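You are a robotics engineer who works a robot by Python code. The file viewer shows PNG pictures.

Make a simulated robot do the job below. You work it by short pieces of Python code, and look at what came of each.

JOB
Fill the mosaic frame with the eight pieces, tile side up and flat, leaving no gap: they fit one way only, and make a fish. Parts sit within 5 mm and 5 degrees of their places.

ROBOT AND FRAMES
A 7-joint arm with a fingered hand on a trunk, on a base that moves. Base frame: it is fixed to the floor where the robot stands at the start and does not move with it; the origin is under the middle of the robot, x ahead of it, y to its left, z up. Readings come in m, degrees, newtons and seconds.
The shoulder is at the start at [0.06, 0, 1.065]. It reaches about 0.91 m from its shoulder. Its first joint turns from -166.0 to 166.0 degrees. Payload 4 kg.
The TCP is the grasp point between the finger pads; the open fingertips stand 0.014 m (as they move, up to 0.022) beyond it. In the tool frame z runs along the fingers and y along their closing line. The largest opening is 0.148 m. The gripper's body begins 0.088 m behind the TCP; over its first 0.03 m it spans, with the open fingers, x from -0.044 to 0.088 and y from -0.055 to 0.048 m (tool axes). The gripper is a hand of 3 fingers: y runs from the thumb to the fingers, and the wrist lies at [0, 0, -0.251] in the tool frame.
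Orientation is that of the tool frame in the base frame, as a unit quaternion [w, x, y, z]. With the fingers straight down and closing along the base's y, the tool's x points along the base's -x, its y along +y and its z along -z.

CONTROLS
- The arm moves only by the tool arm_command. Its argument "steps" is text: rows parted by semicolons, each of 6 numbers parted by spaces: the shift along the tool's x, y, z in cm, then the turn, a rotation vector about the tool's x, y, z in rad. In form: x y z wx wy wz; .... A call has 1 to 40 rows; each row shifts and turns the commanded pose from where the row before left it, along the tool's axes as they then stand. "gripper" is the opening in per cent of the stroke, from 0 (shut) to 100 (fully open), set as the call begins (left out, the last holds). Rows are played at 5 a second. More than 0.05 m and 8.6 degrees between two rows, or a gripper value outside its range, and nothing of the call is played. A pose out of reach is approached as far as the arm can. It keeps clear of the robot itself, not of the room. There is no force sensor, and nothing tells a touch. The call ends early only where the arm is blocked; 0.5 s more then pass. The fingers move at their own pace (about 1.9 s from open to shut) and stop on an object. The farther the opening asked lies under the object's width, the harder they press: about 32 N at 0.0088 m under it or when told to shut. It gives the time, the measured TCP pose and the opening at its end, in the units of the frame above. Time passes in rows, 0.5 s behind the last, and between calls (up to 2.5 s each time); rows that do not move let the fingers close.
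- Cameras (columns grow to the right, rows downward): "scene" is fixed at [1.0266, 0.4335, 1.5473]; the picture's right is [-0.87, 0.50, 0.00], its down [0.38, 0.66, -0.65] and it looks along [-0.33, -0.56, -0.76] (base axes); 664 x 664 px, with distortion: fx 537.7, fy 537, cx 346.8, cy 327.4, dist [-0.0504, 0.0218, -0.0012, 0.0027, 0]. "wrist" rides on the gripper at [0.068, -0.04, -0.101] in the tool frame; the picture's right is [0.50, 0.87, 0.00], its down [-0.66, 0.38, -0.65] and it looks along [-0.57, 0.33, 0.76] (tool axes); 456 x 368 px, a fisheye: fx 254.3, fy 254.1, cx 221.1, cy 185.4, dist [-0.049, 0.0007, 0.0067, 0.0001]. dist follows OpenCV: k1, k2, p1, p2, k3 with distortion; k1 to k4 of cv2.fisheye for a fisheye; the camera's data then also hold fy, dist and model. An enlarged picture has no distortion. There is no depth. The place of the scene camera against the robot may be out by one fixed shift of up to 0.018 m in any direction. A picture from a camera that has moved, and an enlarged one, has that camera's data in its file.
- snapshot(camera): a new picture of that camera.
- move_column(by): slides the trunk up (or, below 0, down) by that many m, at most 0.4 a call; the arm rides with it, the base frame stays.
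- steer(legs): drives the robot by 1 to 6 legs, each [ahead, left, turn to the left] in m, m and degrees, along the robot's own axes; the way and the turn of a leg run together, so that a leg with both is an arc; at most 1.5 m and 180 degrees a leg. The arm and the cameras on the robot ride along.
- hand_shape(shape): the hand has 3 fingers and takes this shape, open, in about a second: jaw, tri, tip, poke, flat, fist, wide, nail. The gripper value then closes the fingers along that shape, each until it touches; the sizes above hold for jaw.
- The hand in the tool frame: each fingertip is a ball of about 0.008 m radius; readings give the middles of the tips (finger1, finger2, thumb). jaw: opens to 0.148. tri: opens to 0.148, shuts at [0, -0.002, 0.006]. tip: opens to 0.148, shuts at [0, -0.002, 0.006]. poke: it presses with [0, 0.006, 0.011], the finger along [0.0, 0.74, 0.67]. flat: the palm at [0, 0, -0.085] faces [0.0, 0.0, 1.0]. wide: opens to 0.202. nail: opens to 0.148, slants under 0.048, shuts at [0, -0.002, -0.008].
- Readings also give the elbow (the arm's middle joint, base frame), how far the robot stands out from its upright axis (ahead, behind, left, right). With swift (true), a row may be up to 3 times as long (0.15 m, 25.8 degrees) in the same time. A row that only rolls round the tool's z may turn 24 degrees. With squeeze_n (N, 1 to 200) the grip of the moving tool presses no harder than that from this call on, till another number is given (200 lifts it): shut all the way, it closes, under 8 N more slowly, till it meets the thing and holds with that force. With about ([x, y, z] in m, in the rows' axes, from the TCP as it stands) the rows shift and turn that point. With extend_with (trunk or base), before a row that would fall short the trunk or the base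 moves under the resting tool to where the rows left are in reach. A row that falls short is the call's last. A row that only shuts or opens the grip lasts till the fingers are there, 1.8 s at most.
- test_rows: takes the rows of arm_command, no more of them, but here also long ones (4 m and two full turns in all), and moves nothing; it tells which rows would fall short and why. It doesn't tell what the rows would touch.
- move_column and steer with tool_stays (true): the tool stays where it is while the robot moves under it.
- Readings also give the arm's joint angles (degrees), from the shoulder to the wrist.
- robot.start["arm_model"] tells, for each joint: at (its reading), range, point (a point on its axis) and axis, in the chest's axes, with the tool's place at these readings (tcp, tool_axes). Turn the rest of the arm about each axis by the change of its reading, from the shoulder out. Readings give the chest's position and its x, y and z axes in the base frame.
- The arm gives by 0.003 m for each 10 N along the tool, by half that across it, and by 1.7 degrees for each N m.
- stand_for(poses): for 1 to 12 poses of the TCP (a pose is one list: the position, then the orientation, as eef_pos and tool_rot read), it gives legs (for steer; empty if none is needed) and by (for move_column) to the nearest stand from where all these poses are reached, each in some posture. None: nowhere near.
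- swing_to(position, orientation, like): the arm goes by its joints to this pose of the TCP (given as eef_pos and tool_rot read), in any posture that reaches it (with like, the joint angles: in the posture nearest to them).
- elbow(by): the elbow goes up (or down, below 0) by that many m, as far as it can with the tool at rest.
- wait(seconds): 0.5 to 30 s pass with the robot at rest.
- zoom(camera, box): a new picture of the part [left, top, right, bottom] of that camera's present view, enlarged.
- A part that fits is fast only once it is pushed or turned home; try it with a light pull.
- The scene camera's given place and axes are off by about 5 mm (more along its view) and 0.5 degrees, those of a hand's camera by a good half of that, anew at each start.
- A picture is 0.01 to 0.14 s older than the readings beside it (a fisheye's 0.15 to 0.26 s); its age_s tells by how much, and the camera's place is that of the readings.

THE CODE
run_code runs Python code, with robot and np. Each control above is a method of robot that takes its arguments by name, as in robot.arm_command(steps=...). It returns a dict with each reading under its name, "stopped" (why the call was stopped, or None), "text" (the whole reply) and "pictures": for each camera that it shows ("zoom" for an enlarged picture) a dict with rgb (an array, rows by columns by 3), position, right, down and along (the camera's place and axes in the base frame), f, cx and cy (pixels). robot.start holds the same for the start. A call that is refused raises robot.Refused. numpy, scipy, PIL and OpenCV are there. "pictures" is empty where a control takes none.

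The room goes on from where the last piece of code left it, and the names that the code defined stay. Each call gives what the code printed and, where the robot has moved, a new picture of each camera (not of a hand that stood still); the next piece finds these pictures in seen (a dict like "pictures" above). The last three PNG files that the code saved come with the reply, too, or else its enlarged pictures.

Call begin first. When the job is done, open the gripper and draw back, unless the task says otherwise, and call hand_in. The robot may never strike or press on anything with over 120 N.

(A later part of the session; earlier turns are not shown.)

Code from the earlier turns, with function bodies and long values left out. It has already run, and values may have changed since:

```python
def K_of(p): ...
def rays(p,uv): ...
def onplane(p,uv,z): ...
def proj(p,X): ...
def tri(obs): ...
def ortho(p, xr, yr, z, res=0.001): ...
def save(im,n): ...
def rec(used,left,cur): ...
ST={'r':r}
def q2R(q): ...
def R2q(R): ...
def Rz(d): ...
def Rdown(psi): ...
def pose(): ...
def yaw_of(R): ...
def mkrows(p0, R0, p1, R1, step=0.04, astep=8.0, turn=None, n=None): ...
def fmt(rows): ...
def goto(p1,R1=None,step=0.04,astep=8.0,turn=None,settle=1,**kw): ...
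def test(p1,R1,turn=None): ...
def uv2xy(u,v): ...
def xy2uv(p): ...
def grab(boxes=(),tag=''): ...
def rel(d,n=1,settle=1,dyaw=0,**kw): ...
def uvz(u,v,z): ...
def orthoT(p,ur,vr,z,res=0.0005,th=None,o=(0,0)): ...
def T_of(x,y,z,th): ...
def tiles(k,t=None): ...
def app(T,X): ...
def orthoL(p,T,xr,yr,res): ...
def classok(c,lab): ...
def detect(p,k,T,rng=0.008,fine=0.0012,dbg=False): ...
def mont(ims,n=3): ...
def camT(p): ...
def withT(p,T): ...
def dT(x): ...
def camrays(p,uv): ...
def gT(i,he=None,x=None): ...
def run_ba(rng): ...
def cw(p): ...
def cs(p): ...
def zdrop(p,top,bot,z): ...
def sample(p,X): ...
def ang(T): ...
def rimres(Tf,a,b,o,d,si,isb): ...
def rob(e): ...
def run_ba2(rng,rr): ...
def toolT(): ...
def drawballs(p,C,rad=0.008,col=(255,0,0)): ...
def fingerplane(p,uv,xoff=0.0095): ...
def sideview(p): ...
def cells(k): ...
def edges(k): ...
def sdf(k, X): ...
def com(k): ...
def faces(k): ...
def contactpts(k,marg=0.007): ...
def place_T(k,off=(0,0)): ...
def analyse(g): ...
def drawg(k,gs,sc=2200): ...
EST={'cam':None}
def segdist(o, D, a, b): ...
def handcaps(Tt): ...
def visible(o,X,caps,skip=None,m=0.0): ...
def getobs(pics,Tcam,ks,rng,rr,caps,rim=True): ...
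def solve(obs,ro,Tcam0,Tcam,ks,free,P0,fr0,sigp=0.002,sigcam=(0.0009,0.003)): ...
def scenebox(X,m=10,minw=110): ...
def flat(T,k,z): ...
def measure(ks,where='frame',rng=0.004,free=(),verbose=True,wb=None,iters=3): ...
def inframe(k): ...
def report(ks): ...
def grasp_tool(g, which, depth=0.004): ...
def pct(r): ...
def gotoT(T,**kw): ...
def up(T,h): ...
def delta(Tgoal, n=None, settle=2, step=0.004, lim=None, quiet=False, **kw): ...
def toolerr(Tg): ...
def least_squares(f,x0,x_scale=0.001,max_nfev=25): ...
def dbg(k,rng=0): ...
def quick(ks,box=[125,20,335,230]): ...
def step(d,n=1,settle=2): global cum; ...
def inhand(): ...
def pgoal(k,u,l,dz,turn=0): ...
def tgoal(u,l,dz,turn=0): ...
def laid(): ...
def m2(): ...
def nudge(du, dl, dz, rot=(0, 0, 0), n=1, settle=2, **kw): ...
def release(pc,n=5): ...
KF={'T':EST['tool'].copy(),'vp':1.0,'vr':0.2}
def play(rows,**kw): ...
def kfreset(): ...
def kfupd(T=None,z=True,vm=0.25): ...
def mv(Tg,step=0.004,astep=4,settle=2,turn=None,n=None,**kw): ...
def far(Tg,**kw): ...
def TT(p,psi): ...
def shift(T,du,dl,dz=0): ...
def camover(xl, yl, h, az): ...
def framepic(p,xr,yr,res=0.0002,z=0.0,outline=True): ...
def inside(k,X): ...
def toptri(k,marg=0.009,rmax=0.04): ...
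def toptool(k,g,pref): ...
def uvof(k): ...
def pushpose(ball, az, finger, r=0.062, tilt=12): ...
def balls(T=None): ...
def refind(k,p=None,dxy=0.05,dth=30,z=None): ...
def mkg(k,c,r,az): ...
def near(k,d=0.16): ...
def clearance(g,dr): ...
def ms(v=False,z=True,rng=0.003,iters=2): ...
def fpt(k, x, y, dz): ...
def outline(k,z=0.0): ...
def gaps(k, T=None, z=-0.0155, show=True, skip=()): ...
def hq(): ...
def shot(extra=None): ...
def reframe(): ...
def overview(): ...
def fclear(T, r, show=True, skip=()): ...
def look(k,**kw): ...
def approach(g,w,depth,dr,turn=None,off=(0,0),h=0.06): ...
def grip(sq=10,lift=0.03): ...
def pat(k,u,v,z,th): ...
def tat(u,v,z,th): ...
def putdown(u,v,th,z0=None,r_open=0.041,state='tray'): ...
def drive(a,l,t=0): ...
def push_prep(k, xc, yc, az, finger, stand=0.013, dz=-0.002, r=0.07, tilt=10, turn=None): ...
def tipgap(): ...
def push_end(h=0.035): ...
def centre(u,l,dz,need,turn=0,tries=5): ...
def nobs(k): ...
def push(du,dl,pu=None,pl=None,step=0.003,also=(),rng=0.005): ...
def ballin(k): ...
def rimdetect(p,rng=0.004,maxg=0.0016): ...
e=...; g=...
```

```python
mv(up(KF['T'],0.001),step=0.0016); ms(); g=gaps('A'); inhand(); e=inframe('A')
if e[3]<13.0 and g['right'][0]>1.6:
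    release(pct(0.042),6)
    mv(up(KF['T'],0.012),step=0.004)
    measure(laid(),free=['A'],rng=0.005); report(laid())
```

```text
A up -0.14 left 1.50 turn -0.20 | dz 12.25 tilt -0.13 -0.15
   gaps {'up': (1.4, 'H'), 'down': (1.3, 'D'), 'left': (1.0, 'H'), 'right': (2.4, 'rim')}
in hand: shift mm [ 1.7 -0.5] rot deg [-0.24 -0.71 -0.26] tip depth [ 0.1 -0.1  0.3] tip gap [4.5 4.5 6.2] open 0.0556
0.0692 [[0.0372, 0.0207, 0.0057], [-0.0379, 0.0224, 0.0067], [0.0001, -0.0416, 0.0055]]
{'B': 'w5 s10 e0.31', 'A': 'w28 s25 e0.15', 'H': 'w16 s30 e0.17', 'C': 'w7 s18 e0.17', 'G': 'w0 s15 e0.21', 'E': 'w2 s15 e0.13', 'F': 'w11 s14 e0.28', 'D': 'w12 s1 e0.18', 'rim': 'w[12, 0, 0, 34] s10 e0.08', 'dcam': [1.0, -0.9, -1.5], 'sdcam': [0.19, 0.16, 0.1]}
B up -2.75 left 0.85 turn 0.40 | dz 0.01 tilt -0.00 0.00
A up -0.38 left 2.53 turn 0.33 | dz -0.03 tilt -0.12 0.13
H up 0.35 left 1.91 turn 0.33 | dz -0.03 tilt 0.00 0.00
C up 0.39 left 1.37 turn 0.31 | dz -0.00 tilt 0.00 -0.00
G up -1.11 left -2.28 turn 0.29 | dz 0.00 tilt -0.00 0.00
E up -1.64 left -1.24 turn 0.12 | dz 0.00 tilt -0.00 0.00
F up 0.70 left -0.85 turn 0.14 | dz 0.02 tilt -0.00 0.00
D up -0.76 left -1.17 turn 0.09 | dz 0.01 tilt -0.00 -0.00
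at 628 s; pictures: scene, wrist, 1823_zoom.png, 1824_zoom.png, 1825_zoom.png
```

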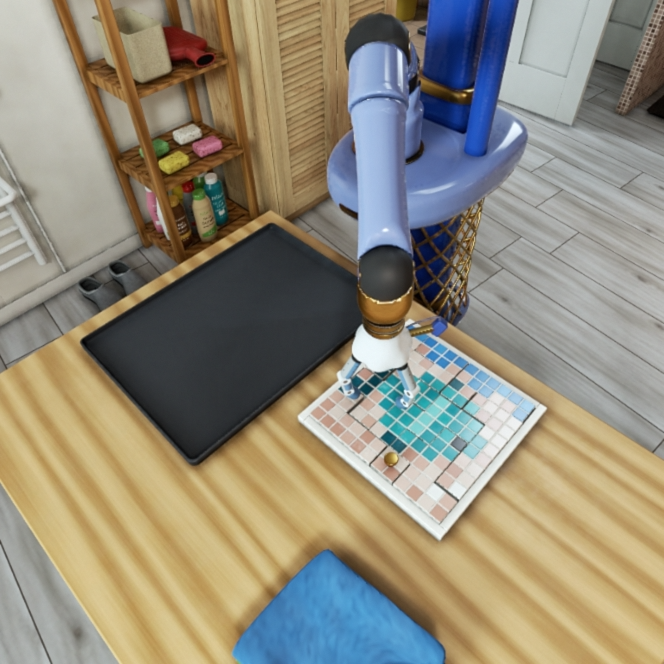

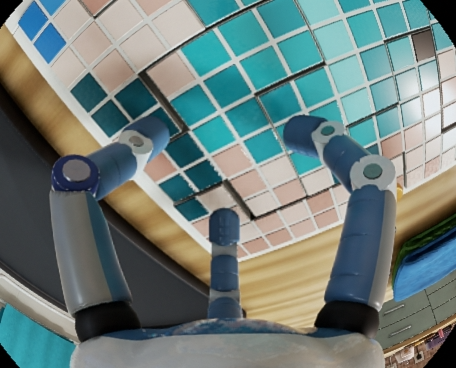

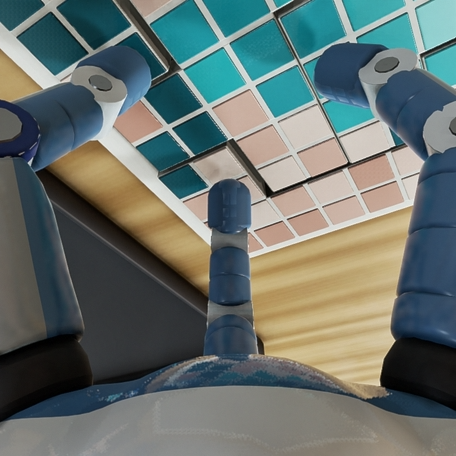

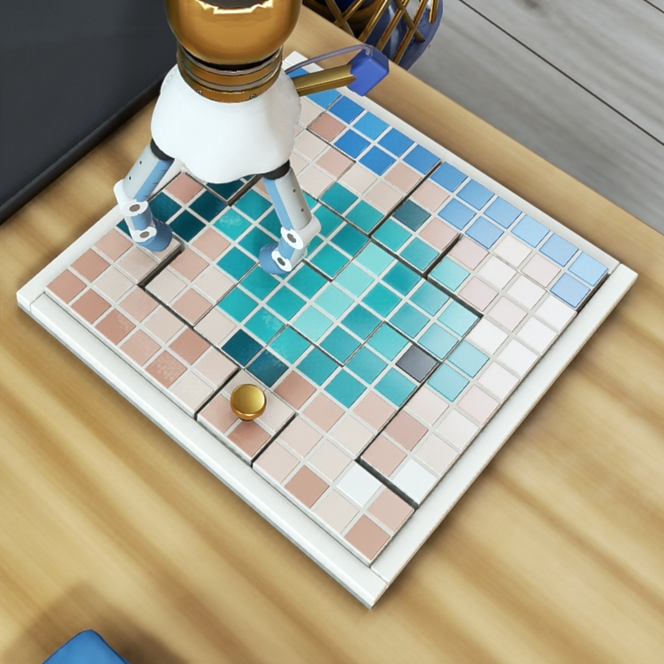

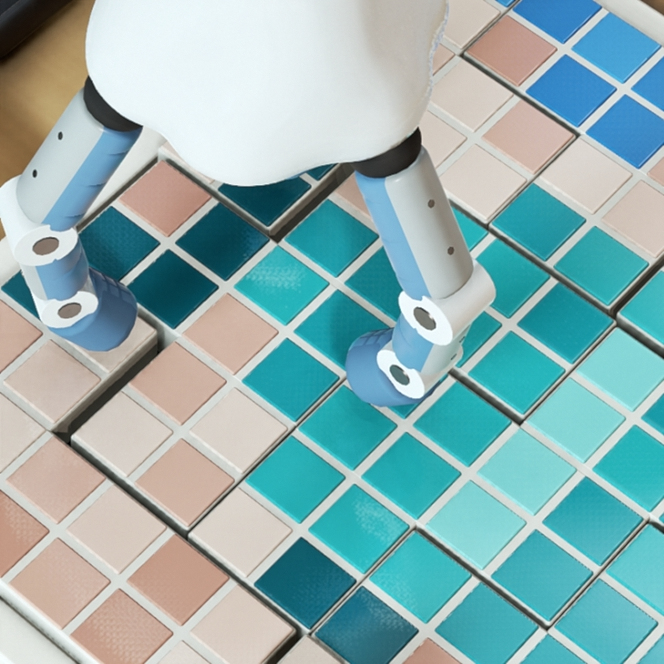

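```python
far(up(KF['T'],0.07),step=0.015,settle=3)
measure(laid(),free=laid(),rng=0.005,iters=3); kfupd(); report(laid())
```

```text
far err mm [ 2.3  1.3 -1. ] yaw -43.9 joints [-30.9, 50.4, 13.5, 69.4, -10.8, 61.7, 16.1]
{'B': 'w16 s21 e0.22', 'A': 'w22 s34 e0.11', 'H': 'w23 s38 e0.15', 'C': 'w19 s34 e0.19', 'G': 'w1 s20 e0.10', 'E': 'w3 s29 e0.10', 'F': 'w22 s28 e0.17', 'D': 'w17 s12 e0.16', 'rim': 'w[22, 2, 0, 45] s44 e0.06', 'dcam': [0.2, -0.9, -1.0], 'sdcam': [0.33, 0.38, 0.13]}
B up -2.81 left 1.21 turn 0.28 | dz -0.06 tilt 0.61 0.45
A up -0.50 left 2.70 turn 0.28 | dz 0.10 tilt -0.16 0.16
H up 0.27 left 2.05 turn 0.26 | dz -0.04 tilt -0.20 -0.01
C up 0.32 left 1.48 turn 0.25 | dz -0.27 tilt -0.12 -0.11
G up -1.00 left -1.78 turn 0.06 | dz 0.45 tilt -0.05 0.20
E up -1.79 left -0.81 turn 0.02 | dz -0.25 tilt -0.10 0.20
F up 0.49 left -0.63 turn 0.19 | dz 0.34 tilt -0.08 -0.08
D up -0.81 left -0.96 turn 0.07 | dz 0.18 tilt -0.21 0.04
at 629 s; pictures: scene, wrist, 1831_zoom.png, 1832_zoom.png, 1833_zoom.png
```

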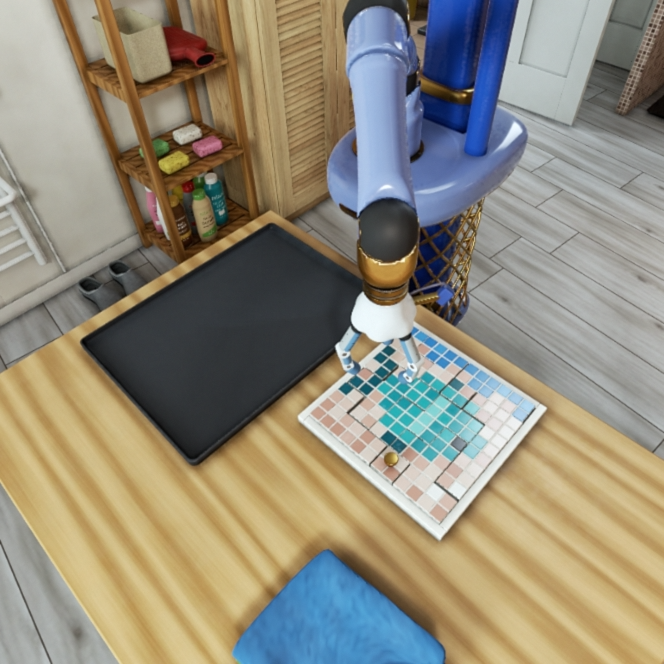

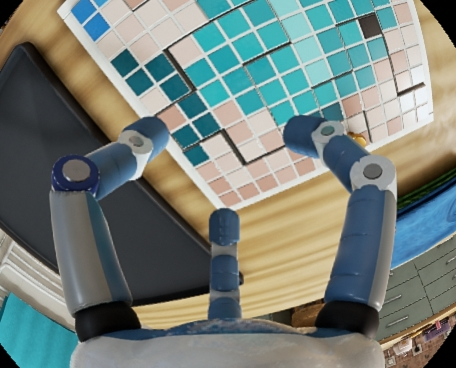

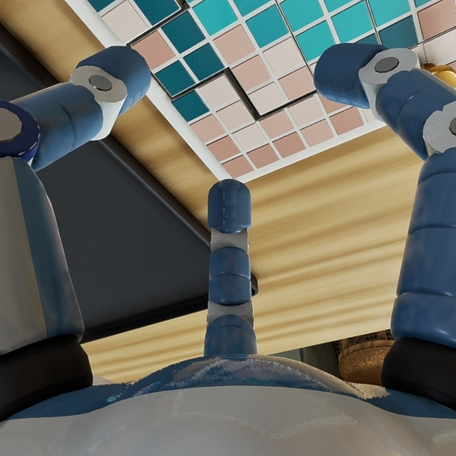

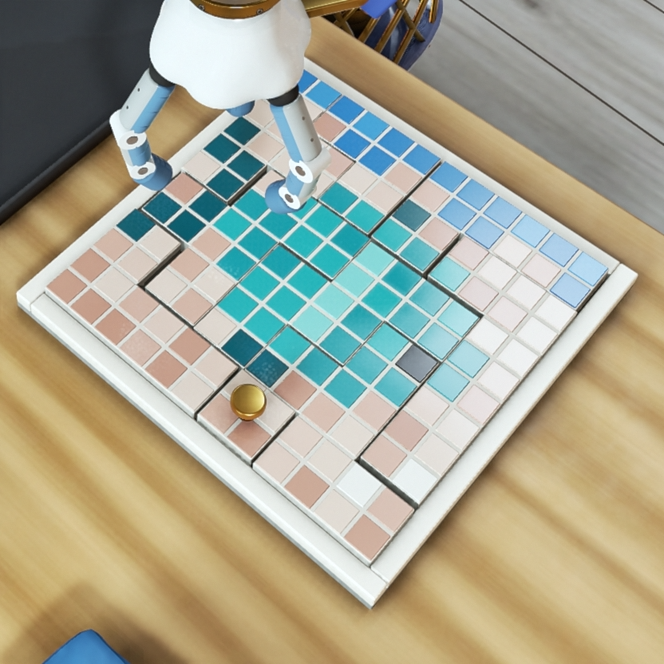

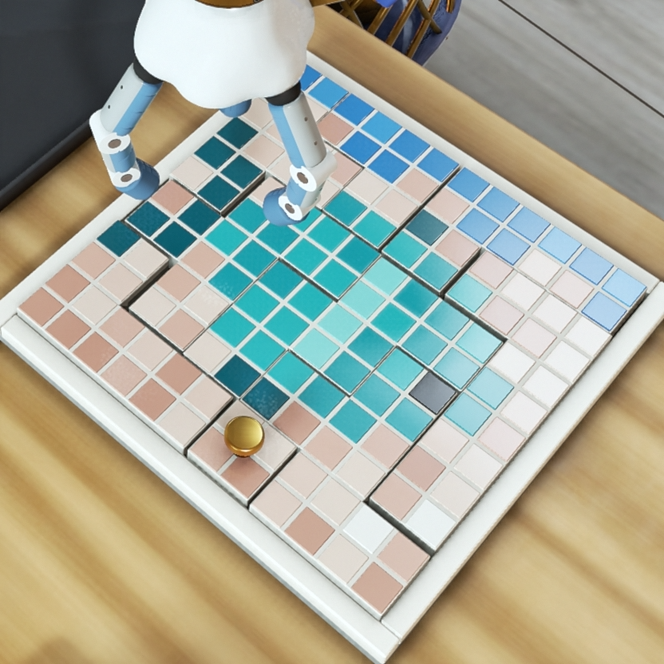

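```python
T=shift(KF['T'],-45,70,15); print(test(T[:3,3],T[:3,:3]))
far(T,step=0.02,settle=4)
measure(laid(),free=laid(),rng=0.005,iters=3); kfupd(); report(laid())
```

```text
every row is in reach
fingertips at the last pose, as now bent (base frame): [[0.66, 0.118, 0.889], [0.713, 0.067, 0.887], [0.643, 0.047, 0.889]]
far err mm [-0.8 -3.4 -0.8] yaw -43.9 joints [-39.4, 51.9, 13.6, 63.6, -10.8, 65.6, 23.6]
{'B': 'w17 s22 e0.30', 'A': 'w31 s37 e0.14', 'H': 'w36 s38 e0.13', 'C': 'w10 s35 e0.18', 'G': 'w15 s17 e0.15', 'E': 'w9 s24 e0.11', 'F': 'w14 s28 e0.24', 'D': 'w13 s7 e0.09', 'rim': 'w[28, 30, 24, 36] s72 e0.05', 'dcam': [0.6, -1.8, 0.0], 'sdcam': [0.25, 0.24, 0.08]}
B up -2.35 left 1.29 turn 0.19 | dz -0.10 tilt 0.44 0.41
A up -0.23 left 2.78 turn 0.20 | dz 0.14 tilt -0.20 0.22
H up 0.64 left 2.11 turn 0.16 | dz -0.03 tilt -0.23 0.19
C up 0.85 left 1.56 turn 0.26 | dz 0.13 tilt -0.16 -0.26
G up -0.84 left -1.68 turn 0.09 | dz 0.22 tilt -0.01 0.02
E up -1.27 left -0.61 turn 0.03 | dz -0.05 tilt -0.16 0.03
F up 0.74 left -0.60 turn 0.12 | dz 0.36 tilt 0.01 0.01
D up -0.61 left -0.98 turn 0.02 | dz -0.15 tilt -0.57 0.02
at 631 s; pictures: scene, wrist, 1840_zoom.png, 1841_zoom.png, 1842_zoom.png
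```

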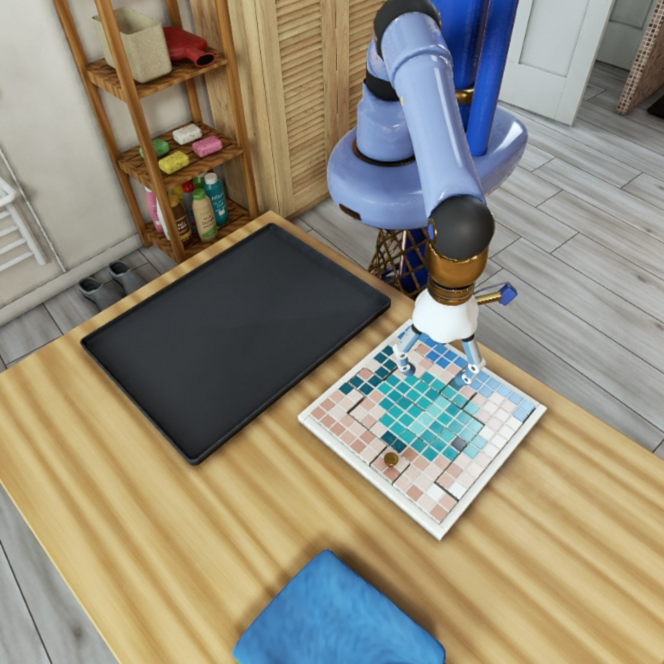

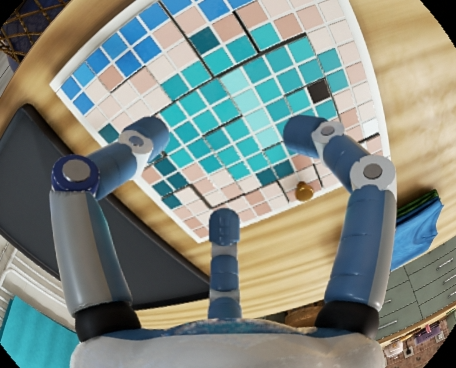

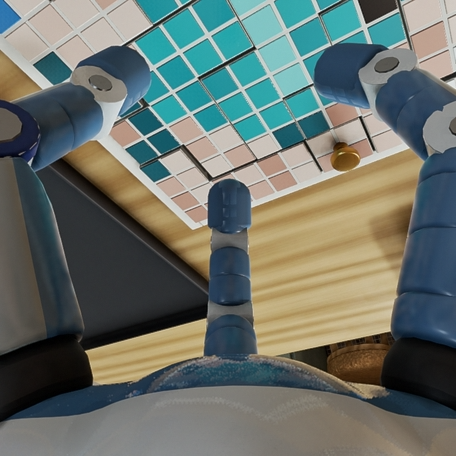

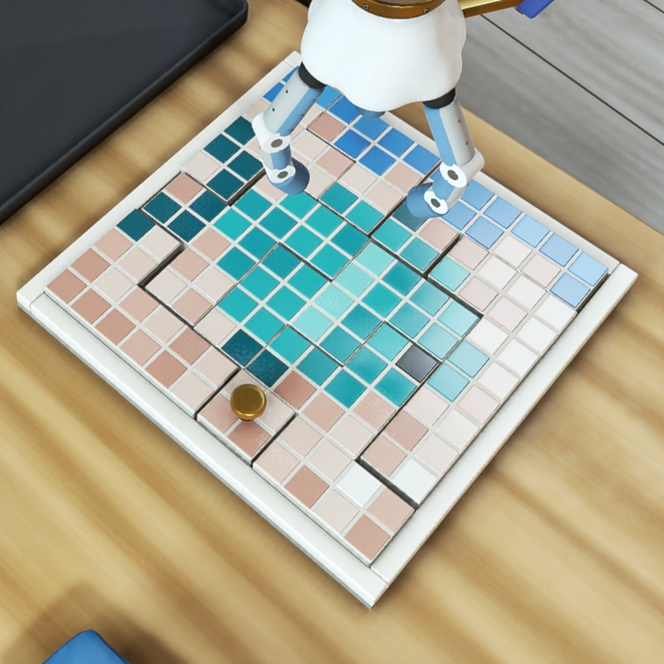

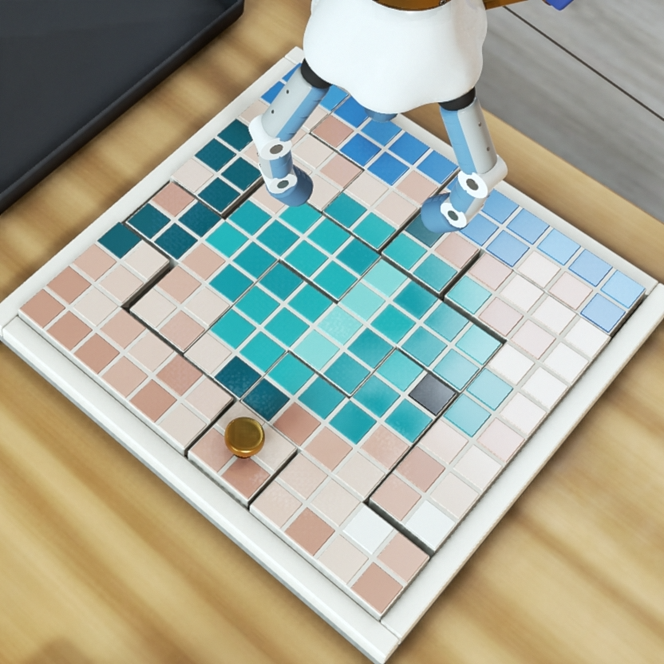

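```python
T=shift(KF['T'],-40,-300,130); print(test(T[:3,3],T[:3,:3]))
far(up(KF['T'],0.08),step=0.02,settle=0,gripper=100)
far(T,step=0.025,settle=4)
print(ST['r']['opening'])
im=overview(); shot(im)
```

```text
every row is in reach
fingertips at the last pose, as now bent (base frame): [[0.709, -0.179, 1.018], [0.762, -0.23, 1.016], [0.692, -0.25, 1.018]]
far err mm [-1.1 -1.  -0.1] yaw -43.9 joints [-39.6, 47.4, 14.1, 57.4, -9.8, 76.2, 22.9]
far err mm [ 1.7 -0.5  1.8] yaw -43.9 joints [-10.4, 8.7, 10.2, 108.8, -0.9, 63.0, -7.9]
0.1478
at 636 s; pictures: scene, wrist, v.png
```

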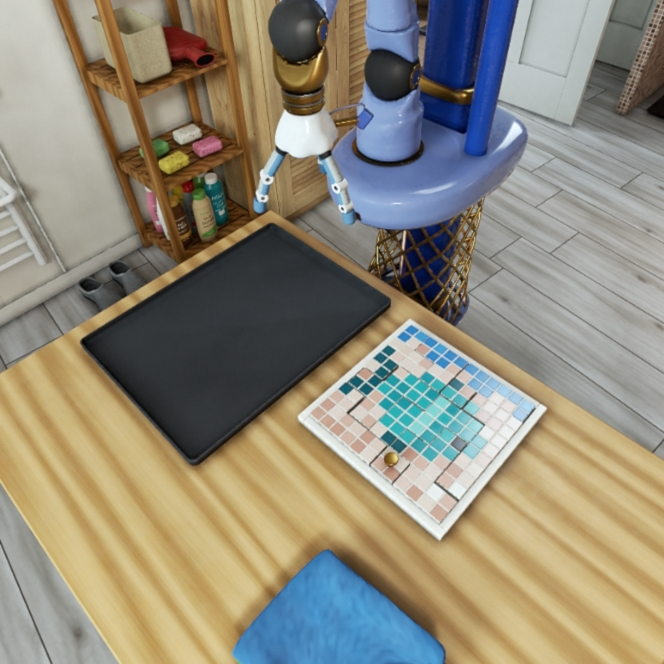

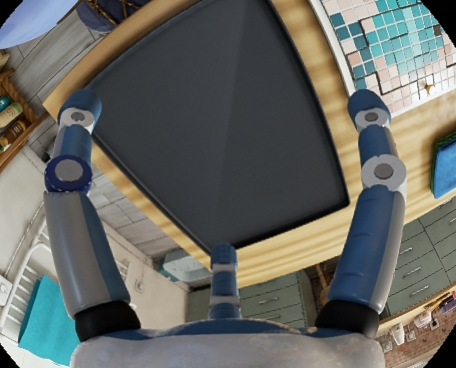

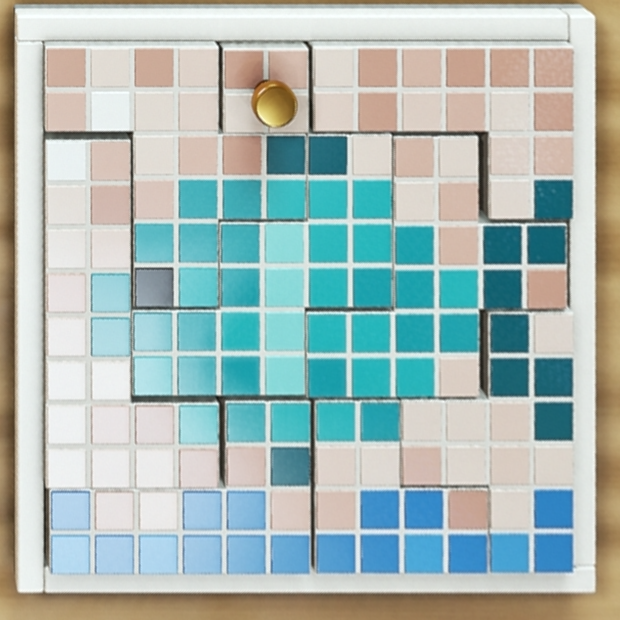

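Request:
hand_in()

```text
Handed in.
```

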